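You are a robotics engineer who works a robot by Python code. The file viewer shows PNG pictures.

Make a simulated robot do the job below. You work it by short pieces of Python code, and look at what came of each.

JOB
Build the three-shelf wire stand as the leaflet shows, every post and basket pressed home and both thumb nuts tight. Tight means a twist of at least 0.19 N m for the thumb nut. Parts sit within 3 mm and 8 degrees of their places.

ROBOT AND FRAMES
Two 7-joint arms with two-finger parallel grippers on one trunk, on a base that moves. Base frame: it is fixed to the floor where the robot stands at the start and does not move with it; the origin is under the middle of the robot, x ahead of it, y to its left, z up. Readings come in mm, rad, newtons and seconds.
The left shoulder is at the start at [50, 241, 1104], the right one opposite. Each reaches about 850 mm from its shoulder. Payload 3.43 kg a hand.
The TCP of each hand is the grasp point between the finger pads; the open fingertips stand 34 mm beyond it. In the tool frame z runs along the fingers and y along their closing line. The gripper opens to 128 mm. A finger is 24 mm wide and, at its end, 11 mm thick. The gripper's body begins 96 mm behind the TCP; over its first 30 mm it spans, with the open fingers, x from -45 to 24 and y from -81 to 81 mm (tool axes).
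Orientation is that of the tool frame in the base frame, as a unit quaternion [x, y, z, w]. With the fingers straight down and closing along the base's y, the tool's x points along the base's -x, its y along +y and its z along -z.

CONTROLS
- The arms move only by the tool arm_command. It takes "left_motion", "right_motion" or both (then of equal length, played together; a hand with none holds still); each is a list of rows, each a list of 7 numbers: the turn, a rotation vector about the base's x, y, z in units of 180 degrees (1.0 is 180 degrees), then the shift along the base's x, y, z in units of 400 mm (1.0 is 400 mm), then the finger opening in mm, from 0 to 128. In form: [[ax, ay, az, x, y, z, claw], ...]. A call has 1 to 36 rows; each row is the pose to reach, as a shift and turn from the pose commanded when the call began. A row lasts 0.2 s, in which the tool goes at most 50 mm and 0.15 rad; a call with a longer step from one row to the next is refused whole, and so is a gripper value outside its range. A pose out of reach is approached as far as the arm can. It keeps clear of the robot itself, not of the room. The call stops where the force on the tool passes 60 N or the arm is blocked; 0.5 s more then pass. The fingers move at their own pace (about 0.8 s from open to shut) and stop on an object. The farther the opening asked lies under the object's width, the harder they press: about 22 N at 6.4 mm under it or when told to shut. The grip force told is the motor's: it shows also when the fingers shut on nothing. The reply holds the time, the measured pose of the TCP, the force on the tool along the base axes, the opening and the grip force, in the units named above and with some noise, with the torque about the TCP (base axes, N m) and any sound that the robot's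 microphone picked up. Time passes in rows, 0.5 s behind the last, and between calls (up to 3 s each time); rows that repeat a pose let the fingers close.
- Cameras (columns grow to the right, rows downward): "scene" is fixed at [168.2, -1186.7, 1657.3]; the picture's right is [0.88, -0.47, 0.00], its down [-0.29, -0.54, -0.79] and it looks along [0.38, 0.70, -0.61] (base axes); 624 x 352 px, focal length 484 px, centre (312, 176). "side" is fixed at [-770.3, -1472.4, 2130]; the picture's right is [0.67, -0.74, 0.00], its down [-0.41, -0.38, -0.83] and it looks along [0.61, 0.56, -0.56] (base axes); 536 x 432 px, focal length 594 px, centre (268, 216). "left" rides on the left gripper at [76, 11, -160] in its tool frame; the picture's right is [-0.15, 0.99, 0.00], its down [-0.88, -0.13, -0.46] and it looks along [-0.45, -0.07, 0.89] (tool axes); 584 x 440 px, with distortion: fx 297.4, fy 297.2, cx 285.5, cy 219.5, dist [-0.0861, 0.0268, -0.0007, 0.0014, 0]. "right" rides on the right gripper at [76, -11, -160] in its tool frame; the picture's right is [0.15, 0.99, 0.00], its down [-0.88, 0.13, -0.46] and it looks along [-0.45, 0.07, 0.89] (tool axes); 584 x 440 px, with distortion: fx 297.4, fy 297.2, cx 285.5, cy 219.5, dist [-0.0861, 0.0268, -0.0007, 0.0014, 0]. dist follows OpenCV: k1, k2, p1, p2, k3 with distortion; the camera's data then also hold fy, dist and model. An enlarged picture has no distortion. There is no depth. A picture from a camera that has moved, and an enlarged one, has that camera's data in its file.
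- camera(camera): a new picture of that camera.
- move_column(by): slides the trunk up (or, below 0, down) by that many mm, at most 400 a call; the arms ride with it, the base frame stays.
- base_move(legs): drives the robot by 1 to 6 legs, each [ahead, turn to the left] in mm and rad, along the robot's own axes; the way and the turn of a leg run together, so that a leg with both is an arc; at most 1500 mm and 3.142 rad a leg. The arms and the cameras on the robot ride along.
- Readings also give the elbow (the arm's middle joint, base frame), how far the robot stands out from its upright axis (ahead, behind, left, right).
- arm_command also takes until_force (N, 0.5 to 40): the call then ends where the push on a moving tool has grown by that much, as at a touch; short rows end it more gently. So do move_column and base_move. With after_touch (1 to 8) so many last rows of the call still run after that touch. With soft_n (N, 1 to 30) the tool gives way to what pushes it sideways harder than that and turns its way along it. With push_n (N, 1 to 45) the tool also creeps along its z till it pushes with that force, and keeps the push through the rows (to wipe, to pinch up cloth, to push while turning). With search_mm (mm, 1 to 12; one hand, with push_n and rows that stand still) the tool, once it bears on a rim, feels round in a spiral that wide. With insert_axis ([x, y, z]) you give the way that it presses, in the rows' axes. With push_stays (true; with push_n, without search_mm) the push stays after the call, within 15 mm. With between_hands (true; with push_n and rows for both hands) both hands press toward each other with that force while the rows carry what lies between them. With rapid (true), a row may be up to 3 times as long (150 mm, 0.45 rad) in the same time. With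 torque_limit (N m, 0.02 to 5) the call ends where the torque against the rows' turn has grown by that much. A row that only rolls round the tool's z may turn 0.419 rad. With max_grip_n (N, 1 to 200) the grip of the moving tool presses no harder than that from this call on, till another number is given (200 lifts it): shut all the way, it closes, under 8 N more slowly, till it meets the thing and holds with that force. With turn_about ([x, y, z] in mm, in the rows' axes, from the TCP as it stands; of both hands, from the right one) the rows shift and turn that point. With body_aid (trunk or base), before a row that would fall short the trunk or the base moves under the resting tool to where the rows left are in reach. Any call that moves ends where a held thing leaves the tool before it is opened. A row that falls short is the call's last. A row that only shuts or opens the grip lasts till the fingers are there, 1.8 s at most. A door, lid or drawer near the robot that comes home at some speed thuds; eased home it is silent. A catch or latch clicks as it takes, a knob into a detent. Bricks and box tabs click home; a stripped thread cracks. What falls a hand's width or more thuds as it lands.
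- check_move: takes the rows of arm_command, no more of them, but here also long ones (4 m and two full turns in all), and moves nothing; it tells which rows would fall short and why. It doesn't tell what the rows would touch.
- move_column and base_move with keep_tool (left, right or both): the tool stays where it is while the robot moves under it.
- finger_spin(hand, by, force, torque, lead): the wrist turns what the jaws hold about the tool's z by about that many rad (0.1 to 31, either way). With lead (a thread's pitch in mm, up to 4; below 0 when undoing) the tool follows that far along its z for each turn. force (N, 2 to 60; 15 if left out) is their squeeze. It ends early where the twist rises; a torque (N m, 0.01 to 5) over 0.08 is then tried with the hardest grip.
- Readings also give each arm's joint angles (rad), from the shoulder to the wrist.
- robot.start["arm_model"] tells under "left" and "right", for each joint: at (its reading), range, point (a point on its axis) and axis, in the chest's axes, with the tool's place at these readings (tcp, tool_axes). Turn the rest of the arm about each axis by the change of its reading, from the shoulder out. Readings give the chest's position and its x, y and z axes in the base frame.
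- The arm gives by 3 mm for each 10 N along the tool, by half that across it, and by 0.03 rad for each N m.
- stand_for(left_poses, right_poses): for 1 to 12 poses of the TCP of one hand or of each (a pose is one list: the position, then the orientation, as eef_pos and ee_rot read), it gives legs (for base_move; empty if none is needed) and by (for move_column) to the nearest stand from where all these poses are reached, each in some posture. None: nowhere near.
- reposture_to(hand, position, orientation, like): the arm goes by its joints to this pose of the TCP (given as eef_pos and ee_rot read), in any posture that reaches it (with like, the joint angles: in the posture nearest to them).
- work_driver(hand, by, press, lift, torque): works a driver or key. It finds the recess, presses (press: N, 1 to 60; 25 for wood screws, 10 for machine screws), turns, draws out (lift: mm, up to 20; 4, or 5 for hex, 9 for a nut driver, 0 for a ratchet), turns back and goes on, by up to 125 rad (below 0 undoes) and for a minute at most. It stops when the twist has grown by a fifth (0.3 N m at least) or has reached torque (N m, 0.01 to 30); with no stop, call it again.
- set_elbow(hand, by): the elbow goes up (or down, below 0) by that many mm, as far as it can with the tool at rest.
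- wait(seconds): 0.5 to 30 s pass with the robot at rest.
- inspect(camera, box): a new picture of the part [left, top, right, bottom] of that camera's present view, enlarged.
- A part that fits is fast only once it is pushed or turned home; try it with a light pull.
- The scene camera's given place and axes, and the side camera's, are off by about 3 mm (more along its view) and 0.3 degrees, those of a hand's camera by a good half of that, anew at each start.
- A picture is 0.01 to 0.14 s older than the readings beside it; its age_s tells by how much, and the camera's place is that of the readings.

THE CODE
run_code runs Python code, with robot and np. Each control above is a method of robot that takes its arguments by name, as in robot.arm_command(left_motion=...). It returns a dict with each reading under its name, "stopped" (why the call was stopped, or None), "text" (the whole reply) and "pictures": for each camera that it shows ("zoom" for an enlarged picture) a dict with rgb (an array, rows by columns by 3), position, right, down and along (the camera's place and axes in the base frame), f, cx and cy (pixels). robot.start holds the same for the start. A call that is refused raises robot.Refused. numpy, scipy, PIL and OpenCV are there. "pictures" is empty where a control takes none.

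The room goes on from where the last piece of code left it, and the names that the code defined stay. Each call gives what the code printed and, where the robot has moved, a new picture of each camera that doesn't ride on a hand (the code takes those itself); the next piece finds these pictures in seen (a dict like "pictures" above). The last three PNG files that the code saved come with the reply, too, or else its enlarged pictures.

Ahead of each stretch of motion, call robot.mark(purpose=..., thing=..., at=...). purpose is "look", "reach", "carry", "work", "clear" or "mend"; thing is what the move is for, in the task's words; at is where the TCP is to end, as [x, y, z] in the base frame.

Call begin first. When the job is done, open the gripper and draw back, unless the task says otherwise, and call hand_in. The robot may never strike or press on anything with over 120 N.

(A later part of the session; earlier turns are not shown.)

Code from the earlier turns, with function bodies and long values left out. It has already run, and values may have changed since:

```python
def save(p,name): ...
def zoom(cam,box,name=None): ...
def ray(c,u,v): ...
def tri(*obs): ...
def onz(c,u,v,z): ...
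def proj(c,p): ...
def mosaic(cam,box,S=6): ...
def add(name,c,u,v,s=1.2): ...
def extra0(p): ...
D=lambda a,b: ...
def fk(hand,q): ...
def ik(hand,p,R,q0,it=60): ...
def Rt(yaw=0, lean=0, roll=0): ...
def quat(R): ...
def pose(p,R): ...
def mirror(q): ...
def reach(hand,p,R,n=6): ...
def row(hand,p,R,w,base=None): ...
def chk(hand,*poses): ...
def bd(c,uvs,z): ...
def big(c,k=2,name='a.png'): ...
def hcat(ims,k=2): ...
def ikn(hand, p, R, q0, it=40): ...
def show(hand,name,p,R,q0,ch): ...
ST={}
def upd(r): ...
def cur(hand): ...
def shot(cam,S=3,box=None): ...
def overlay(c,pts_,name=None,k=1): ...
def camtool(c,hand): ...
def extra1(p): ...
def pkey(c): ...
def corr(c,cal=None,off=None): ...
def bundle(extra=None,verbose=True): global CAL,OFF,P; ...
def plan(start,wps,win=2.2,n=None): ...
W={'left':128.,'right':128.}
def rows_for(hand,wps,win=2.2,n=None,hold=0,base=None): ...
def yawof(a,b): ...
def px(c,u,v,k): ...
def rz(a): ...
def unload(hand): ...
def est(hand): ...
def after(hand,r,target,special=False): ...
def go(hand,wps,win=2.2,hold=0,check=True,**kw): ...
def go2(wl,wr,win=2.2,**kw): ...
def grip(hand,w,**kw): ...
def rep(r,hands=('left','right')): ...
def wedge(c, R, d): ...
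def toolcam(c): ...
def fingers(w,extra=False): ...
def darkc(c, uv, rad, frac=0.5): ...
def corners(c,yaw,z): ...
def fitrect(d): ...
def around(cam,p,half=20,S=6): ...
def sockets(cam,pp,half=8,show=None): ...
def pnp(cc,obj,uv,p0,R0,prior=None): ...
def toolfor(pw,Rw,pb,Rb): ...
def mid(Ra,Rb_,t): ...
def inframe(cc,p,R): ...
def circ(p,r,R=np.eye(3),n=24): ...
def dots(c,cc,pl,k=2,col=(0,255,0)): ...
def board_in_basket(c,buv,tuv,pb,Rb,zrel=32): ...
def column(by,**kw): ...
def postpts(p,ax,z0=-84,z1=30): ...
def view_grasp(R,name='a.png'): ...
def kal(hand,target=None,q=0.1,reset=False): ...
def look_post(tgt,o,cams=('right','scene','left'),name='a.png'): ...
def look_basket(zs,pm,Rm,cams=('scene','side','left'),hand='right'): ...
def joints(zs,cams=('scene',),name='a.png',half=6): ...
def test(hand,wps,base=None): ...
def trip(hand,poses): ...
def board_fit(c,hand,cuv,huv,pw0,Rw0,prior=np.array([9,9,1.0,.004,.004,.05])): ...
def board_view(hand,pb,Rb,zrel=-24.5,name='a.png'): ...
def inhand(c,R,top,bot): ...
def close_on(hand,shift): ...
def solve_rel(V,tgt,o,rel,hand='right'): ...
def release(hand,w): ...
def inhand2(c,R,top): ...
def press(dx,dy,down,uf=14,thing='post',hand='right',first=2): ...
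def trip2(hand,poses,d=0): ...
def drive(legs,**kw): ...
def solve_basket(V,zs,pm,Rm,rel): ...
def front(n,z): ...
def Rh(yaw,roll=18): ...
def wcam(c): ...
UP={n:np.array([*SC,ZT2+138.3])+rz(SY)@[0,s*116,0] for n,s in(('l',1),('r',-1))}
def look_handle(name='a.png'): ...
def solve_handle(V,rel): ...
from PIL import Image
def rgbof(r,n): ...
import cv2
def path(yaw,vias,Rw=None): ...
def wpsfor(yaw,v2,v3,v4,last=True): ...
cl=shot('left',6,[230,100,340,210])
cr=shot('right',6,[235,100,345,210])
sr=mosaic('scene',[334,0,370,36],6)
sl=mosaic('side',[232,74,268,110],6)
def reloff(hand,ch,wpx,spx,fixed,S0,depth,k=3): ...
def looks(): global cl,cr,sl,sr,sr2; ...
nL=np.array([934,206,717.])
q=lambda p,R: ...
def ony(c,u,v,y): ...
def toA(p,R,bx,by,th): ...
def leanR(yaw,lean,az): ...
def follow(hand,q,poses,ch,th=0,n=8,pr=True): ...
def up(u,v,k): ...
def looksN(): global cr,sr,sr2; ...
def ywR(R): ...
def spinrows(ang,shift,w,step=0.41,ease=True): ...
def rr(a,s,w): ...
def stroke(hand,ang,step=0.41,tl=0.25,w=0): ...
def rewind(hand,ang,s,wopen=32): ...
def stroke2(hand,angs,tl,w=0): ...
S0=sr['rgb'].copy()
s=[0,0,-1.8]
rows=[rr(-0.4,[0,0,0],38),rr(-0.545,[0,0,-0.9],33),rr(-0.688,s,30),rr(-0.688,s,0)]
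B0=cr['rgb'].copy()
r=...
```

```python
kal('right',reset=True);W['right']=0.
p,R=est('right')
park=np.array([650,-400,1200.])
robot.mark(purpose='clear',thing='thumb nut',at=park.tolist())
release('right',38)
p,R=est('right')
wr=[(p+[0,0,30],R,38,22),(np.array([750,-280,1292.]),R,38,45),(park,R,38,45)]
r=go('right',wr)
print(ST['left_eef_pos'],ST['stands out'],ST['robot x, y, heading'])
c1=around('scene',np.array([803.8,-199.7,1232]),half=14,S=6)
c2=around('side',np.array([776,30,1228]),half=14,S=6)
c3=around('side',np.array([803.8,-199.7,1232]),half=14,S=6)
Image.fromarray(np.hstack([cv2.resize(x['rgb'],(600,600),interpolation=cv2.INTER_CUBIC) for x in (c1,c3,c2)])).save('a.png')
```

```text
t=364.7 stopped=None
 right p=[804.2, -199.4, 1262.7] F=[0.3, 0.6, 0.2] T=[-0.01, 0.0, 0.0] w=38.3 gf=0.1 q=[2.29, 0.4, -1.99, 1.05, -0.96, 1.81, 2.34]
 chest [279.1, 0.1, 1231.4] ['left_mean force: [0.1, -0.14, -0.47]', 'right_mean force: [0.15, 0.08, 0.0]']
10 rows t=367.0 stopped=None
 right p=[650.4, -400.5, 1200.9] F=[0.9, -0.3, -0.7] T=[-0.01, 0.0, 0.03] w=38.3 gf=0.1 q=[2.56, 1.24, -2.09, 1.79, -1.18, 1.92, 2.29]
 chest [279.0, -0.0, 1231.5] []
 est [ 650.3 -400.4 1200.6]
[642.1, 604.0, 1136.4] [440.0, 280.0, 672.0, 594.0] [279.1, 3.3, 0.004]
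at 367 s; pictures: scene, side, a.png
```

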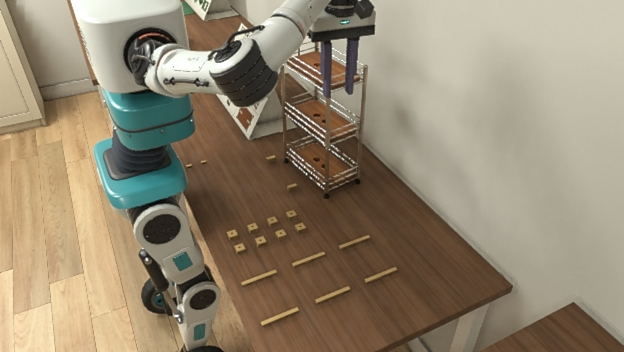

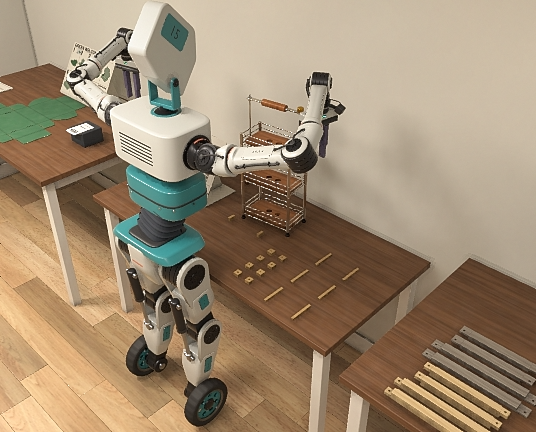

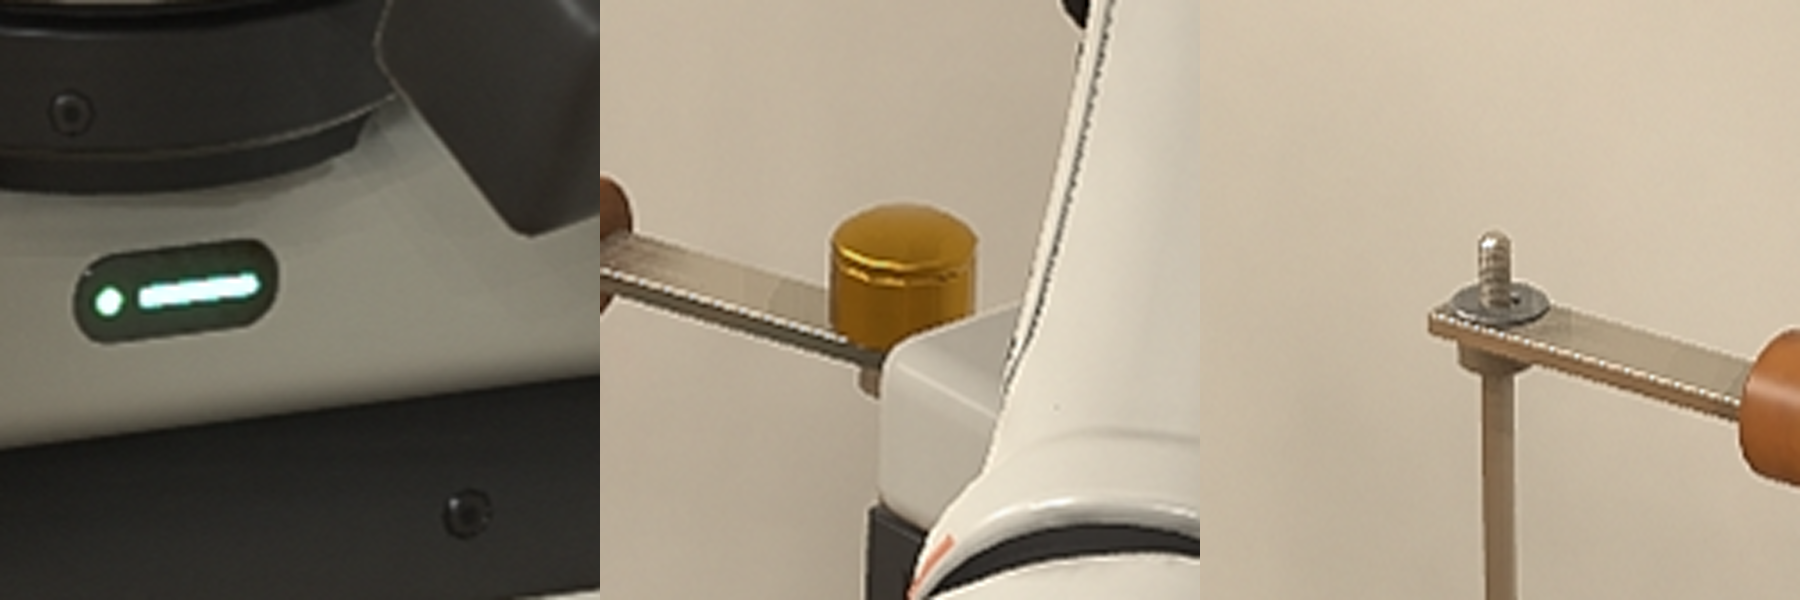

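```python
kal('left',reset=True)
robot.mark(purpose='reach',thing='thumb nut',at=[934,206,737.5])
r=drive([[-114,-0.785]])
print(r['stopped'],ST['robot x, y, heading'],est('left'),ywR(est('left')[1]))
c=shot('left',3);cc=wcam(c);print(proj(cc,nL))
big(c,1,'a.png')
```

```text
t=369.8 stopped=None
 left p=[861.5, 216.2, 1136.2] F=[0.6, 0.0, 0.3] T=[0.0, 0.02, -0.01] w=37.7 gf=0.1 q=[2.53, 1.46, -2.18, 1.36, 1.59, -1.93, 0.04]
 right p=[160.8, -505.4, 1201.0] F=[-1.2, -0.6, 0.5] T=[0.0, -0.01, 0.01] w=38.3 gf=0.2 q=[2.56, 1.24, -2.08, 1.78, -1.18, 1.92, 2.29]
 chest [176.9, 41.9, 1231.7] []
[176.9, 40.3, -0.774]
None [176.9, 40.3, -0.774] (array([ 860.9,  216.6, 1136.3]), array([[-0.8,  0.6,  0. ],
       [ 0.6,  0.8,  0. ],
       [ 0. ,  0. , -1. ]])) -34.633036048662426
[918.  441.3]
at 370 s; pictures: scene, side, a.png
```

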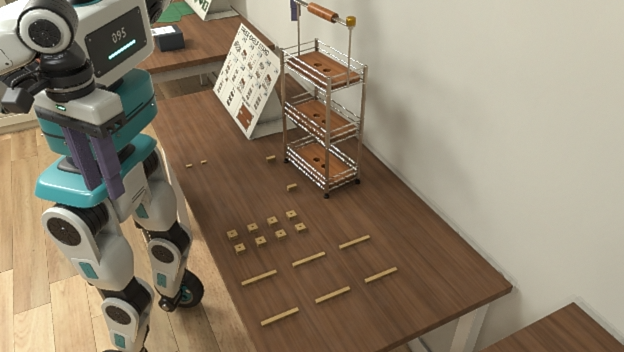

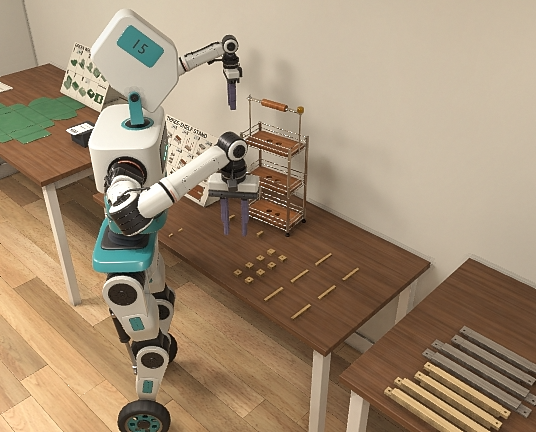

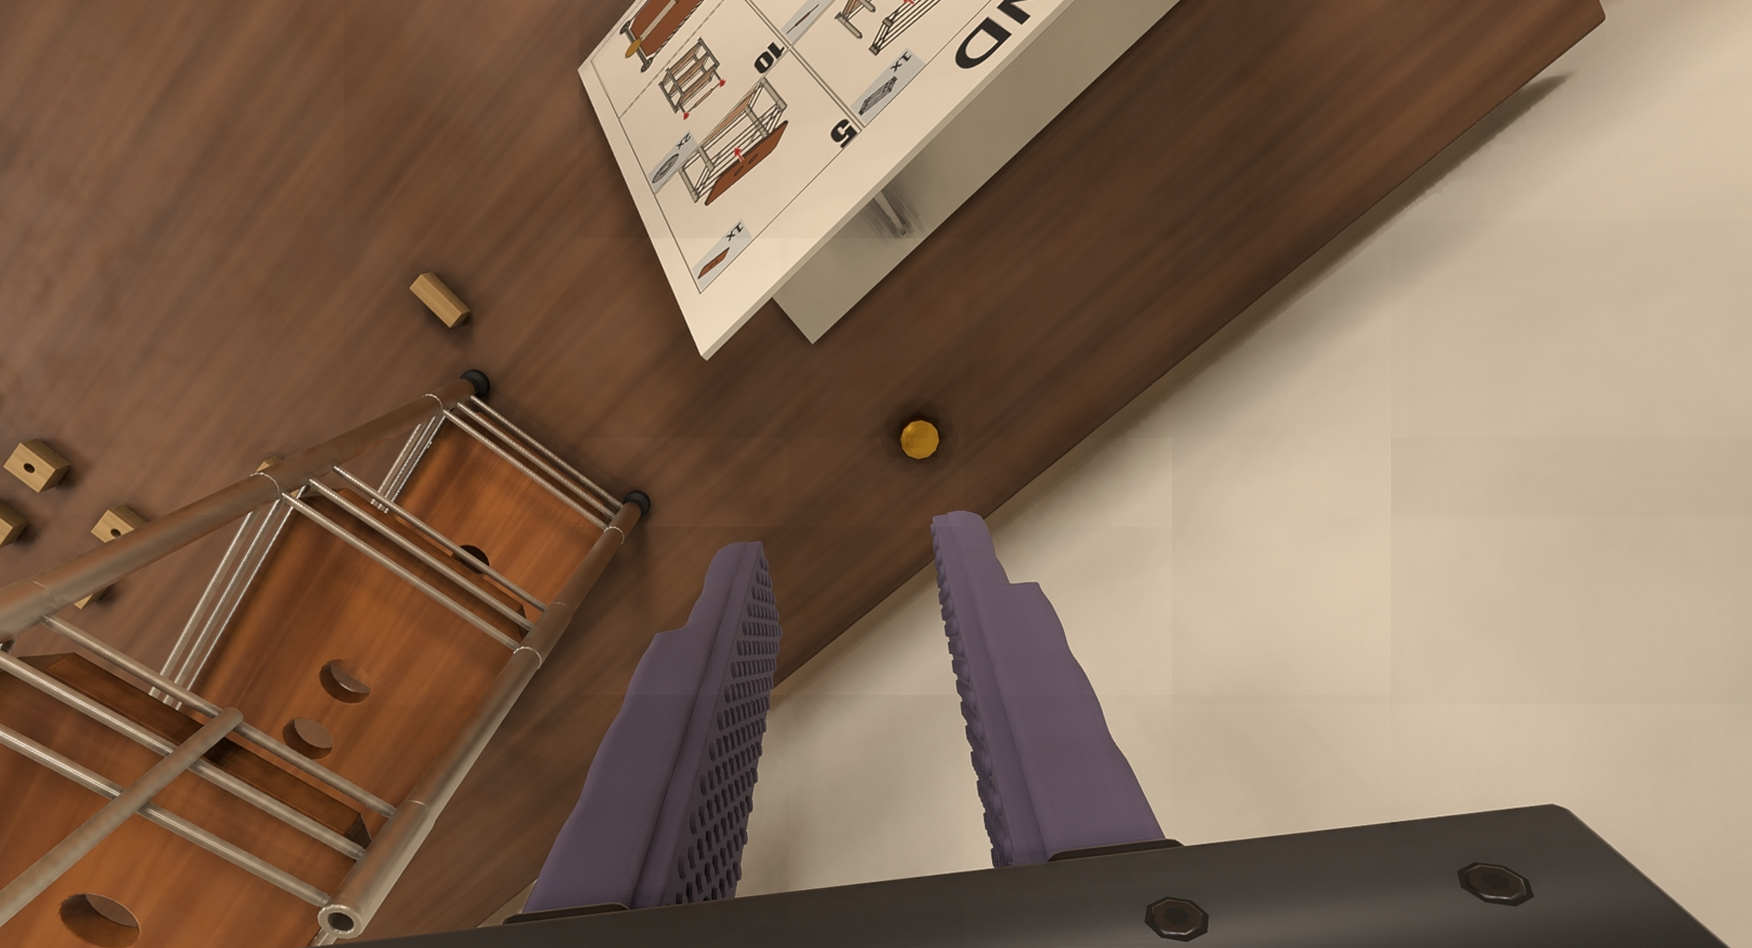

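```python
print('leaflet corner',onz(cc,705,359,962),onz(cc,701,355,964),'nut',onz(cc,919.5,439.5,716.3))
cz=shot('left',6,[294,134,318,158]);czc=wcam(cz)
Image.fromarray(cv2.resize(cz['rgb'],None,fx=6,fy=6,interpolation=cv2.INTER_CUBIC)).save('a.png')
p,R=est('left')
for yaw in [380,390,400]:
    Rn=Rt(yaw)
    wl=[(np.array([915,209,1040.]),mid(R,Rn,0.6),38,40),(np.array([932,207.5,930.]),Rn,38,45),(np.array([933.8,207.5,737.3]),Rn,38,40)]
    test('left',wl)
```

```text
leaflet corner [804.8 196.6 962. ] [802.9 197.  964. ] nut [933.9 207.4 716.3]
15 every row is in reach
16 every row is in reach
17 every row is in reach
at 370 s; pictures: scene, side, a.png
```

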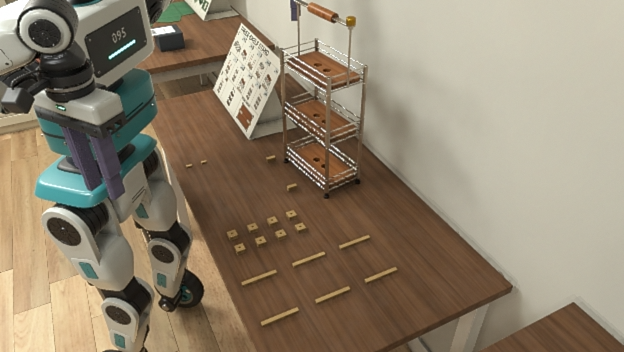

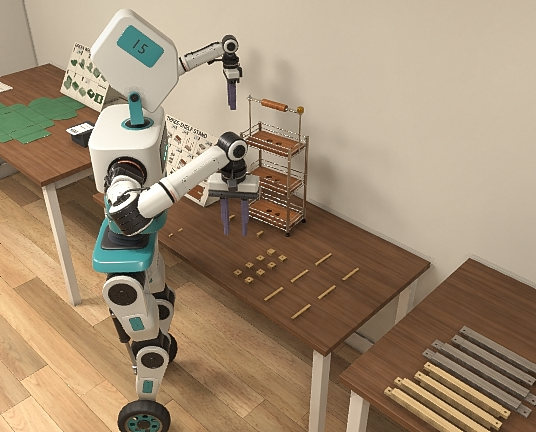

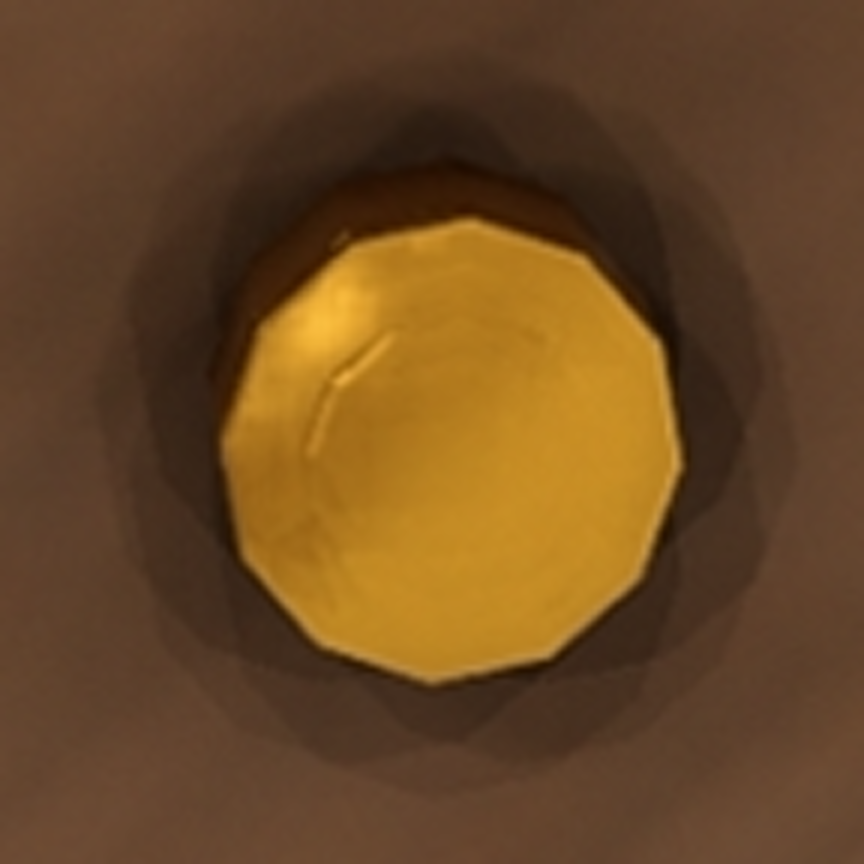

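```python
Q=np.array([onz(czc,*up(u,v,6),716.3) for u,v in [(474,218),(683,465),(432,686),(221,441)]]);m=Q.mean(0)
ang=np.degrees(np.arctan2((Q-m)[:,1],(Q-m)[:,0]));print(m,ang%30,np.linalg.norm(Q-m,axis=1))
flat=(np.degrees(np.angle(np.exp(1j*np.radians(ang*12)).mean()))/12+15)%30
yw=360+flat+(30 if flat<15 else 0);print('flat',flat,'yaw',yw)
Rn=Rt(yw);nL=m.copy()
p,R=est('left')
wl=[(np.array([915,209,1040.]),mid(R,Rn,0.6),38,40),(np.array([m[0]-1,m[1],930.]),Rn,38,45),(np.array([m[0],m[1],788]),Rn,36,40)]
robot.mark(purpose='reach',thing='thumb nut',at=[m[0],m[1],737.3])
r=go('left',wl)
print(ST['left_elbow'])
c=shot('left',6,[235,115,345,225]);cc=wcam(c);print(proj(cc,nL))
a=mosaic('side',[170,90,270,200],6);b=mosaic('scene',[215,0,315,110],6)
Image.fromarray(np.hstack([c['rgb'],a['rgb'],b['rgb']])).save('a.png')
```

```text
[934.  207.4 716.3] [13.6 14.2 13.8 13.8] [12.6 12.5 12.7 12.6]
flat 28.84922305053381 yaw 388.8492230505338
14 rows t=373.6 stopped=None
 left p=[934.0, 207.9, 790.7] F=[0.3, -1.3, 0.0] T=[0.02, -0.01, 0.02] w=36.3 gf=0.1 q=[1.31, 1.08, -2.08, 0.69, 2.11, -1.02, 0.77]
 chest [176.5, 40.3, 1225.2] []
 est [934.  207.7 789.5]
[676.6, 261.3, 1173.4]
[293.  353.2]
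at 374 s; pictures: scene, side, a.png
```

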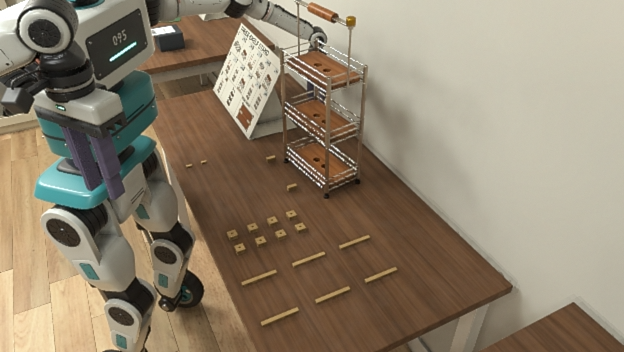

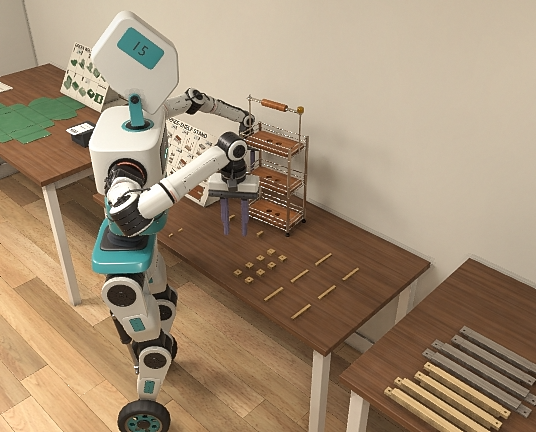

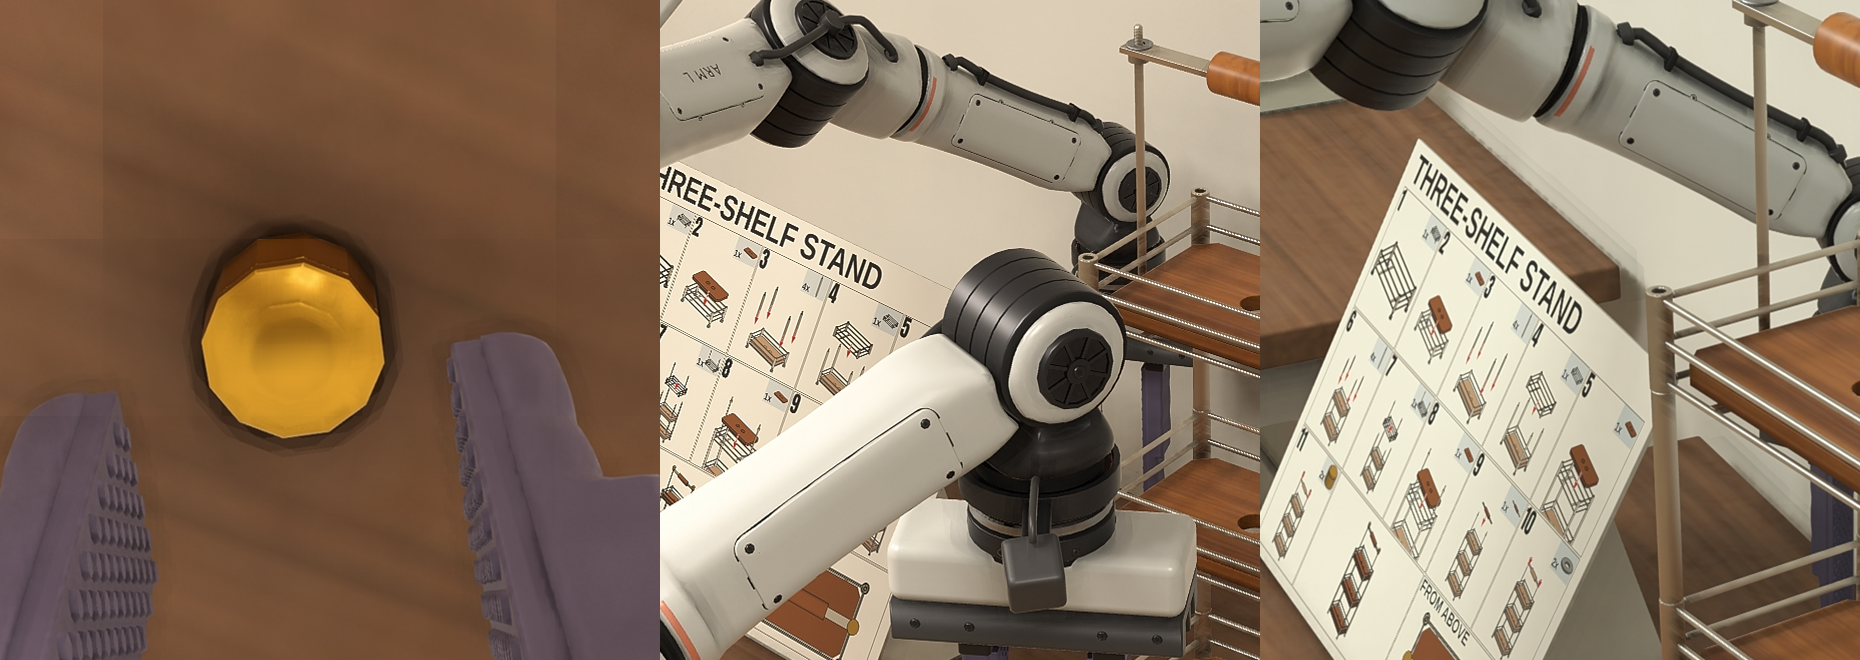

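```python
b=mosaic('scene',[120,130,220,260],6);bc=corr(b)
im=b['rgb'].copy()
for x,col in [(371,(0,255,0)),(361,(255,255,0)),(351,(255,0,0))]:
    for z in (700.5,672):
        for y in np.arange(90,180,6):
            u,v=proj(bc,np.array([x+(y-175)*0.022,y,z]));cv2.circle(im,(int(round(u)),int(round(v))),1,col,-1)
Image.fromarray(cv2.resize(im,None,fx=2,fy=2,interpolation=cv2.INTER_CUBIC)).save('a.png')
p,R=est('left')
Q=np.array([onz(cc,u,v,716.3) for u,v in [(301,263),(385,349),(284,438),(202,344)]]);m=Q.mean(0);print(m,np.linalg.norm(Q-m,axis=1),p)
ang=np.degrees(np.arctan2((Q-m)[:,1],(Q-m)[:,0]));print(ang%30)
```

```text
[933.5 207.2 716.3] [12.  12.5 12.9 12.4] [934.  207.7 789.5]
[15.3 20.9 14.9 16.9]
at 374 s; pictures: a.png
```

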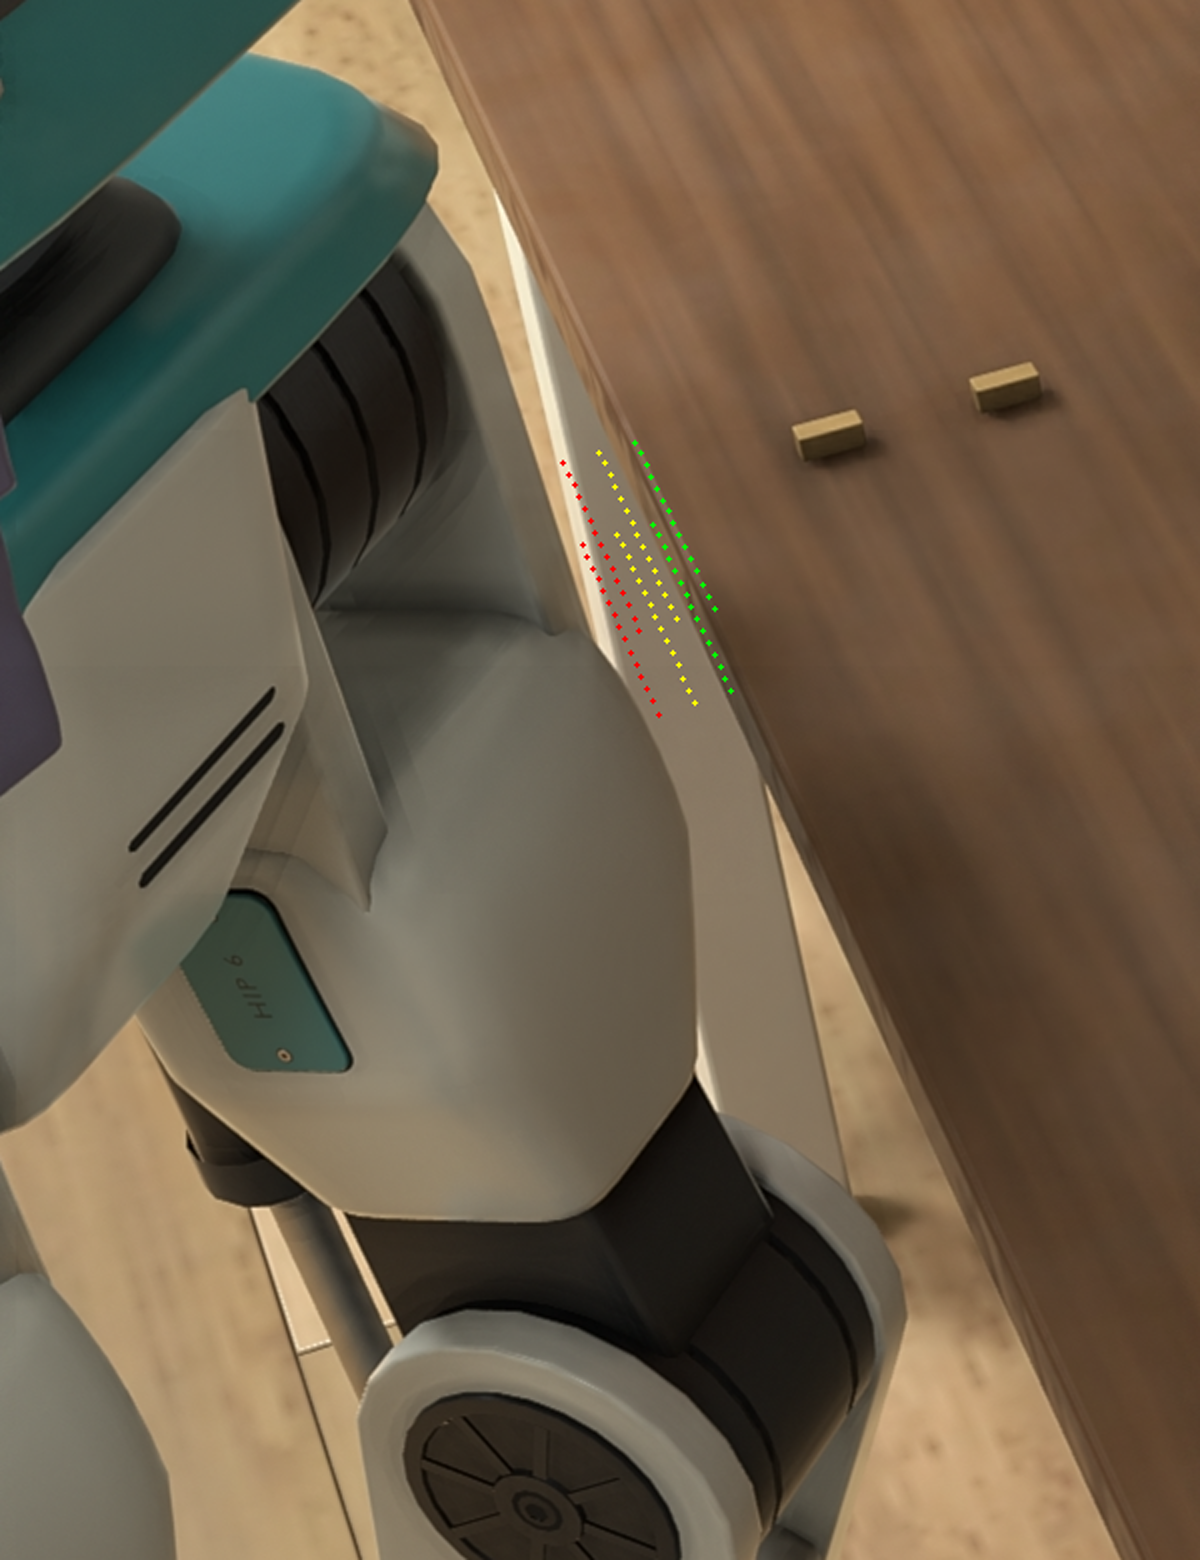

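```python
r=go('left',[(np.array([933.7,207.3,738.0]),Rn,34,14)],until_force=8)
print(ST['left_elbow'],ST['chest position'],ST['trunk travel left (down, up)'])
c=shot('left',6,[230,130,340,240]);cc=wcam(c);print(proj(cc,np.array([933.7,207.3,716.3])))
a=mosaic('side',[236,168,260,192],6)
Image.fromarray(np.hstack([cv2.resize(c['rgb'],None,fx=1.5,fy=1.5,interpolation=cv2.INTER_CUBIC),cv2.resize(a['rgb'],(990,990),interpolation=cv2.INTER_CUBIC)])).save('a.png')
```

```text
6 rows t=376.9 stopped=None
 left p=[933.5, 207.6, 739.0] F=[-0.8, -0.6, -0.1] T=[0.02, -0.01, -0.02] w=34.3 gf=0.1 q=[1.07, 0.92, -1.96, 0.38, 2.24, -1.01, 0.62]
 chest [176.5, 40.2, 1225.2] []
 est [933.6 207.4 738.4]
[671.2, 220.9, 1124.1] [176.5, 40.2, 1225.2] [-397.0, 4.0]
[322.2 411. ]
at 377 s; pictures: scene, side, a.png
```

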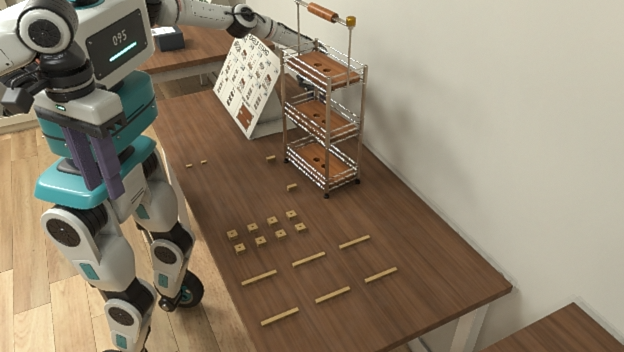

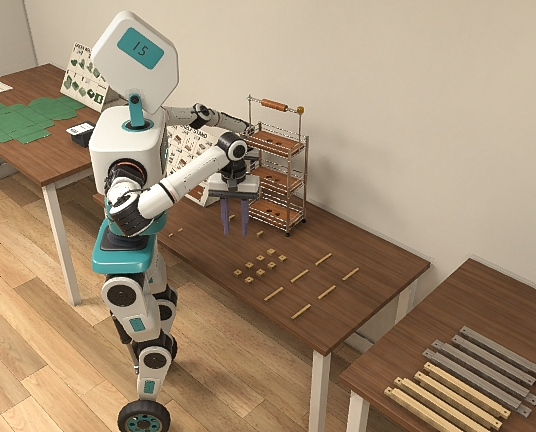

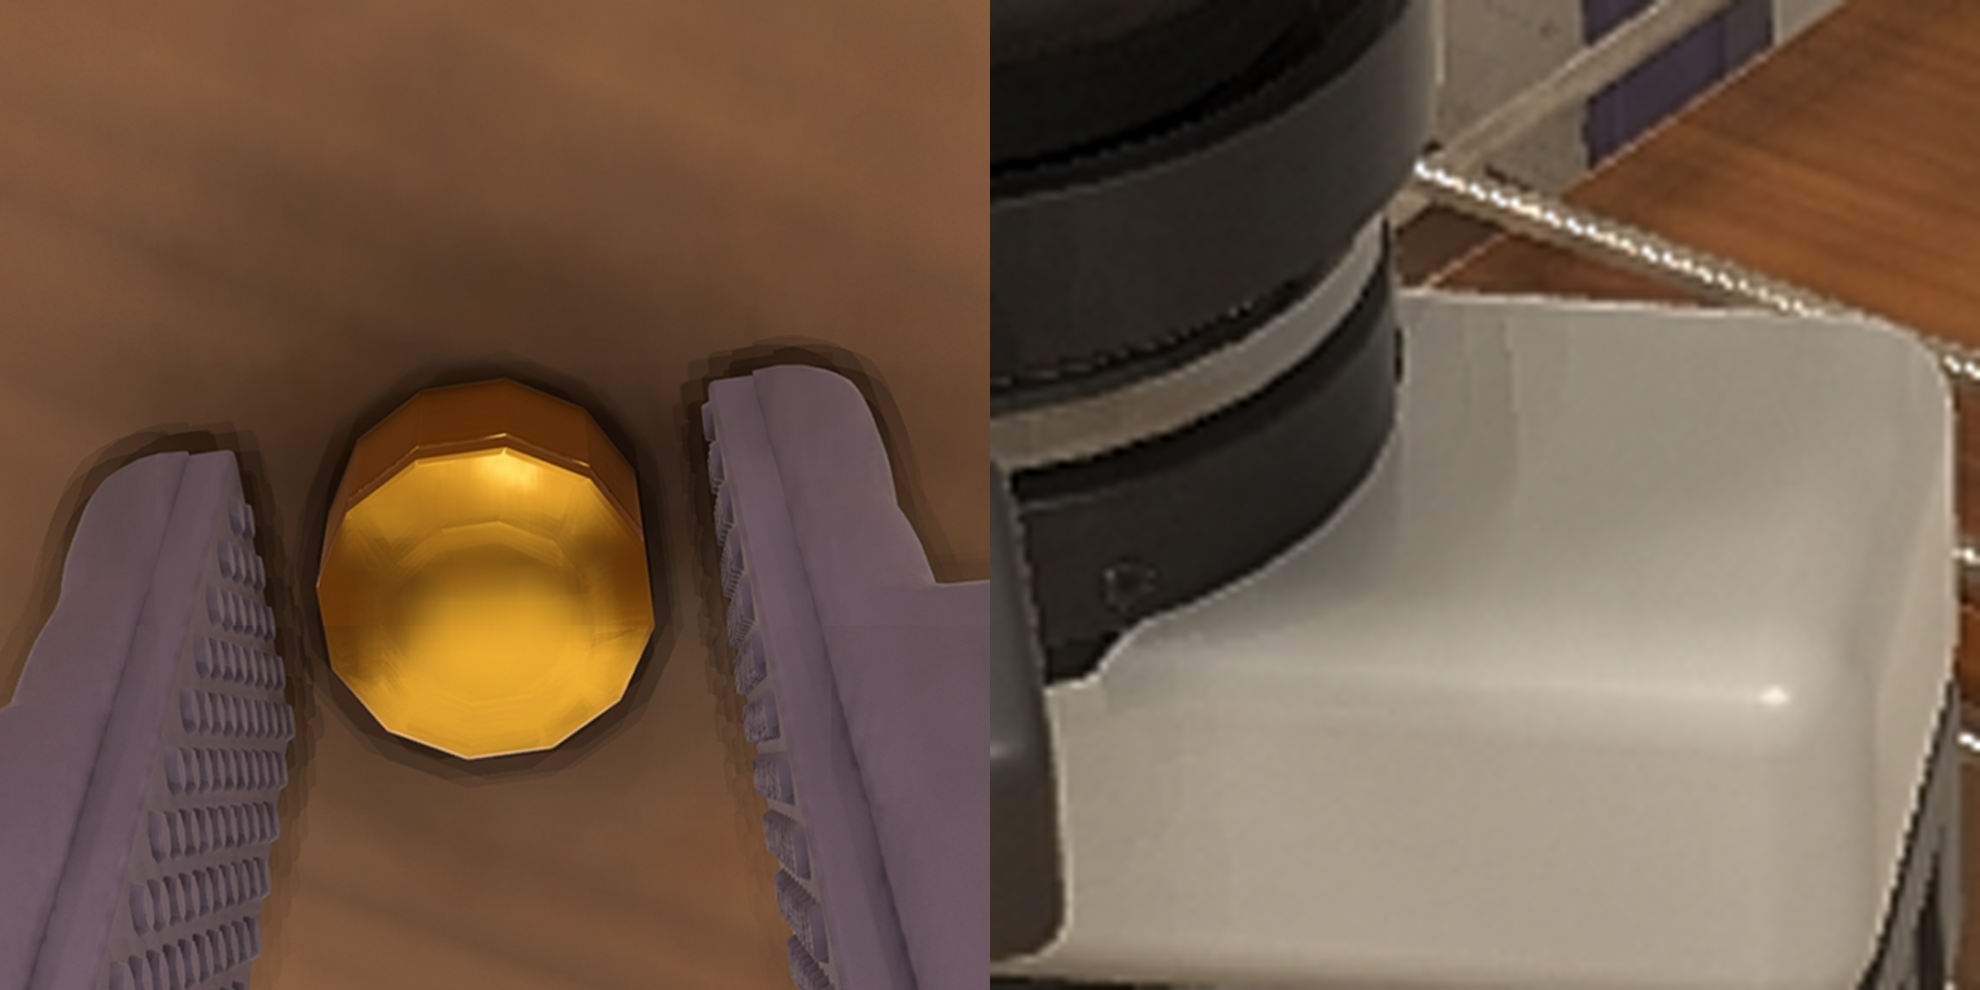

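```python
p,R=est('left')
Q=np.array([onz(cc,*up(u,v,1.5),716.3) for u,v in [(506,448),(654,621),(469,760),(318,586)]]);m=Q.mean(0)
print(m,np.linalg.norm(Q-m,axis=1),R.T@(m-p))
sh=m-p;sh[2]=-0.5
r=robot.arm_command(left_motion=[rr(0,sh,30),rr(0,sh,0)])
W['left']=0.;rep(r,('left',));kal('left',target=(p+sh,R),q=0.02);print(est('left')[0])
c=shot('left',6,[230,130,340,240]);cc=wcam(c)
Image.fromarray(cv2.resize(c['rgb'],None,fx=1.5,fy=1.5,interpolation=cv2.INTER_CUBIC)).save('a.png')
p,R=est('left')
SL=np.array([776.4,29.8,1238.3])
for yaw in [224,404]:
    Rl=Rt(yaw);tx=Rl[:,0]
    hov=np.r_[SL[:2]-8*tx[:2],1293.]
    wl=[(p+[0,0,40],R,0,25),(p+[-2,0,230],R,0,49),(np.array([900,185,1130.]),mid(R,Rl,0.3),0,49),(np.array([840,120,1270.]),mid(R,Rl,0.7),0,49),(np.array([795,65,1298.]),mid(R,Rl,0.93),0,45),(hov,Rl,0,25)]
    print(yaw,end=' ');test('left',wl)
```

```text
[932.8 207.2 716.3] [12.3 12.4 12.7 12.5] [ 0.8  0.2 22.1]
t=378.3 stopped=None
 left p=[933.7, 207.6, 738.1] F=[-0.3, 0.5, -0.2] T=[0.01, 0.0, 0.03] w=24.3 gf=21.7 q=[1.07, 0.92, -1.96, 0.39, 2.23, -1.01, 0.62]
 chest [176.5, 40.3, 1225.2] []
[933.1 207.3 738. ]
224 30 every row is in reach
404 18 every row is in reach
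at 378 s; pictures: scene, side, a.png
```

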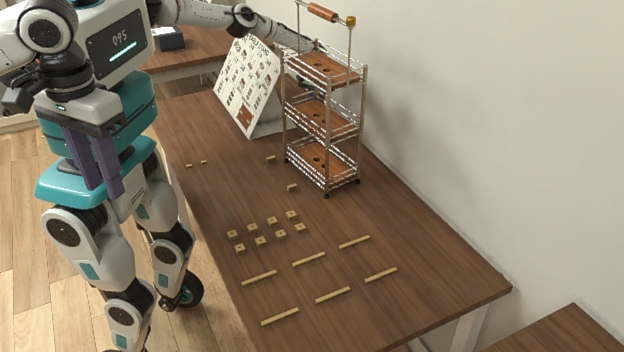

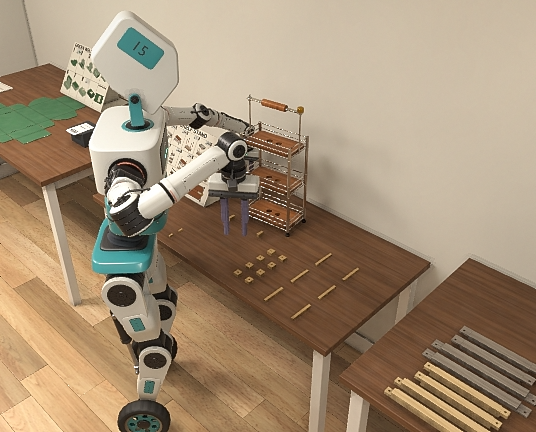

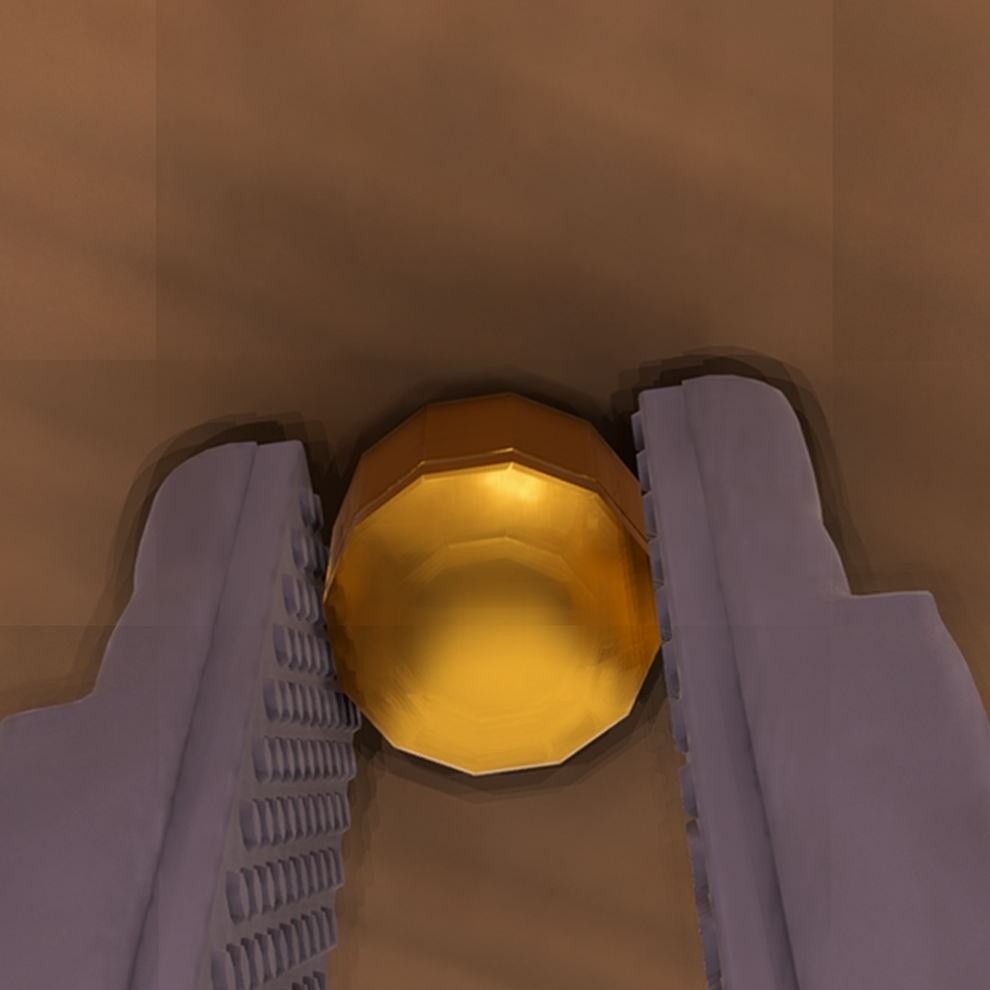

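```python
RL=Rt(404);tx=RL[:,0]
hov=np.r_[SL[:2]-8*tx[:2],1293.]
wl=[(p+[0,0,40],R,0,25),(p+[-2,0,230],R,0,49),(np.array([900,185,1130.]),mid(R,RL,0.3),0,49),(np.array([840,120,1270.]),mid(R,RL,0.7),0,49),(np.array([800,68,1298.]),mid(R,RL,0.93),0,45),(hov,RL,0,22)]
robot.mark(purpose='carry',thing='thumb nut',at=[776.4,29.8,1267])
r=go('left',wl)
print(ST['chest position'],ST['trunk travel left (down, up)'],ST.get("left joints allow a turn about the tool's z of"))
def looksL():
    global cl,sl,sl2
    cl=shot('left',6,[245,150,325,230])
    sl=mosaic('side',[235,78,265,108],6)
    sl2=mosaic('scene',[285,0,315,30],6)
    top=cv2.resize(cl['rgb'],None,fx=2,fy=2,interpolation=cv2.INTER_CUBIC)
    bot=np.vstack([cv2.resize(x['rgb'],None,fx=3,fy=3,interpolation=cv2.INTER_CUBIC) for x in (sl,sl2)])
    o=np.zeros((1080,1500,3),np.uint8)
    o[:top.shape[0],:960]=top;o[:bot.shape[0],960:]=bot
    Image.fromarray(o).save('a.png')
looksL()
```

```text
18 rows t=382.4 stopped=None
 left p=[783.3, 34.2, 1293.8] F=[0.2, -0.5, -0.6] T=[-0.02, 0.02, 0.04] w=24.3 gf=22.3 q=[2.6, 0.88, -2.2, 1.22, 2.07, -1.98, 1.8]
 chest [176.6, 40.2, 1225.3] []
 est [ 782.7   34.8 1293.4]
[176.6, 40.2, 1225.3] [-397.0, 4.0] [4.712, -1.222]
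at 382 s; pictures: scene, side, a.png
```

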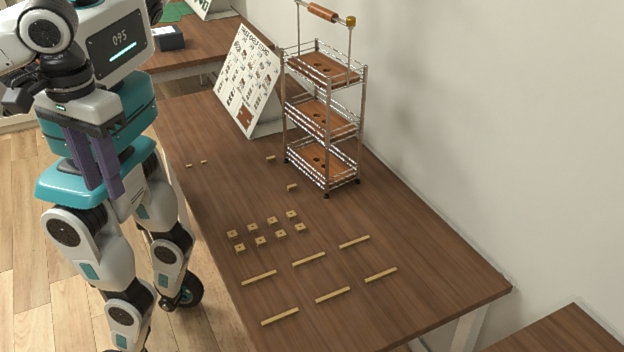

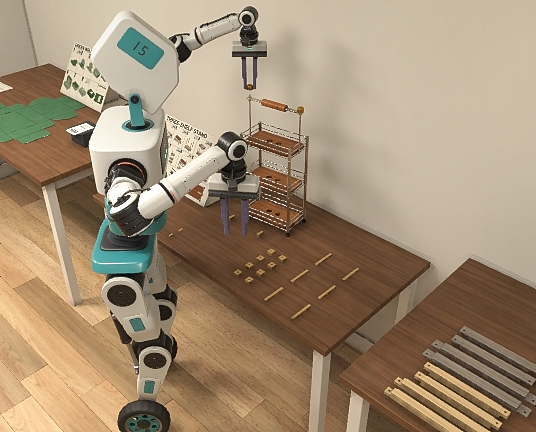

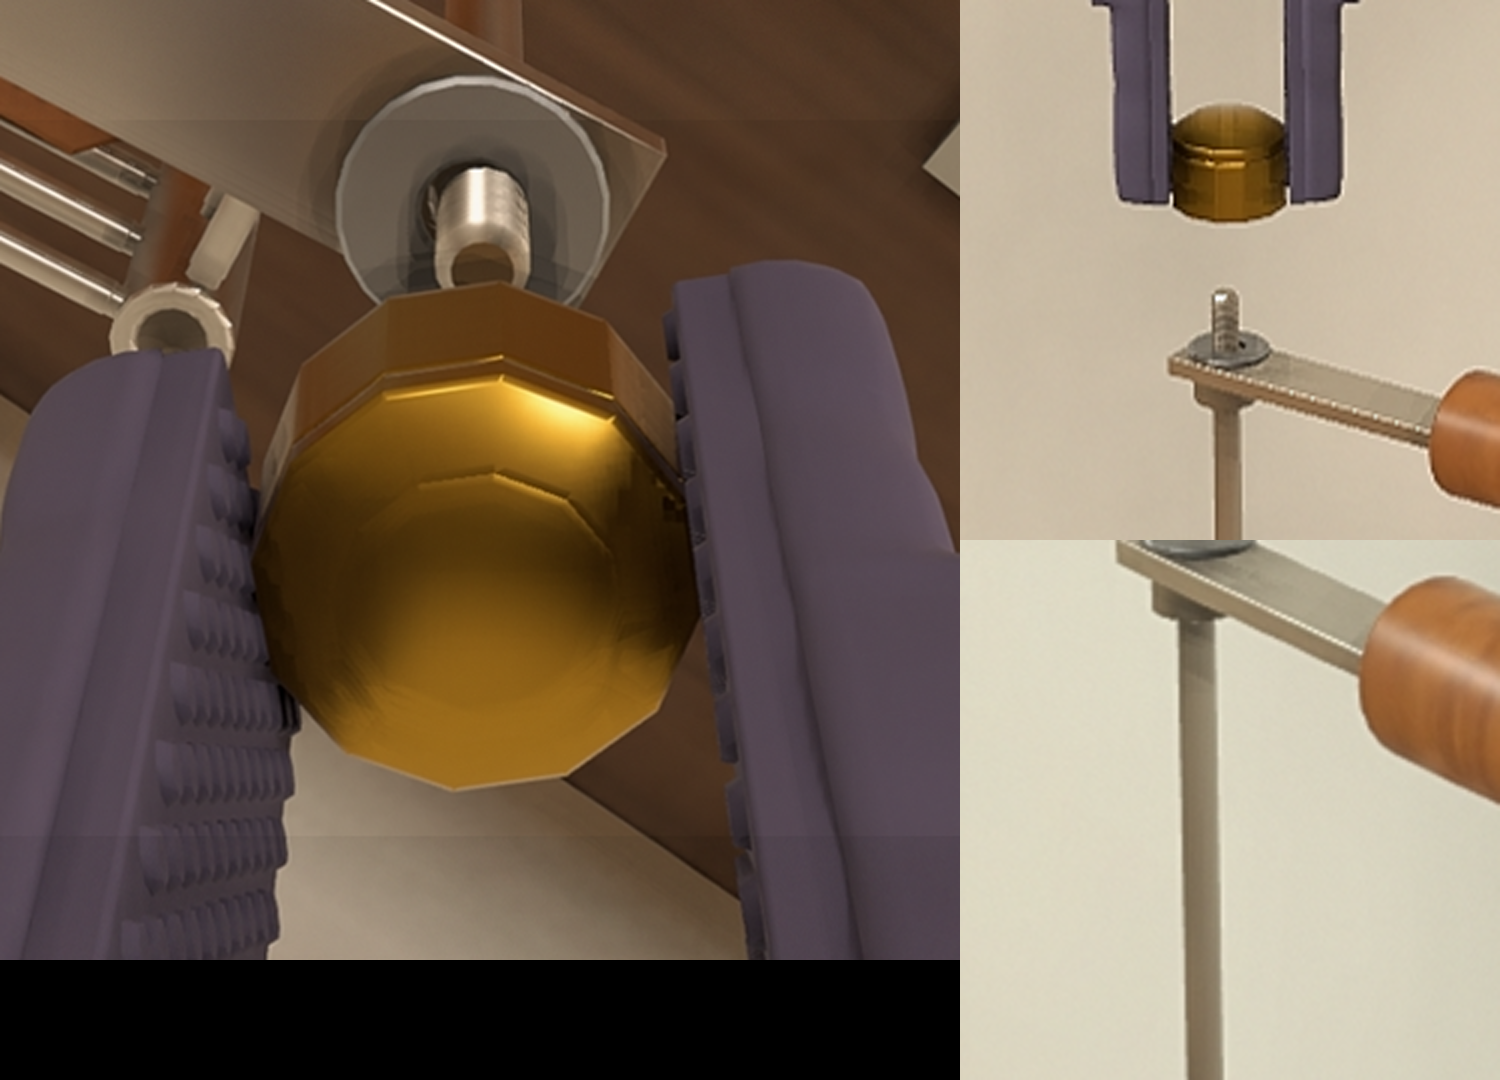

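```python
cc=wcam(cl);p,R=est('left')
Q=np.array([onz(cc,*up(u,v,2),p[2]-21.5) for u,v in [(501,376),(455,792),(385,392),(565,779)]]);m=Q.mean(0)
print('nut top in tool',R.T@(m-p),np.linalg.norm(Q-m,axis=1))
nb=m+R[:,2]*15.7
dN=reloff('left',cl,proj(cc,nb),up(483,274.5,2),[(sl,(270,200),(265,291))],UP['l'],37.2)
ccH,pH,RH,dH=cc,p.copy(),R.copy(),dN.copy()
t1=p-dN+[0,0,2.5]
r=go('left',[(p+[-dN[0]*0.8,-dN[1]*0.8,-7],RL,0,8),(t1,RL,0,5)],win=1.5)
looksL()
```

```text
nut top in tool [-0.3  0.5 21.5] [12.6 12.5 12.6 12.6]
left d [ 6.   4.  17.6] res [ 0. -0. -0.  0.] held in tool [-0.3  0.5 37.2] stud [ 776.6   31.4 1238.6]
5 rows t=383.6 stopped=None
 left p=[776.8, 30.2, 1278.1] F=[0.0, -0.4, -1.1] T=[-0.01, 0.0, -0.02] w=24.3 gf=21.8 q=[2.6, 0.91, -2.2, 1.3, 2.07, -1.95, 1.84]
 chest [176.6, 40.3, 1225.3] []
 est [ 776.7   30.6 1278.2]
at 384 s; pictures: scene, side, a.png
```

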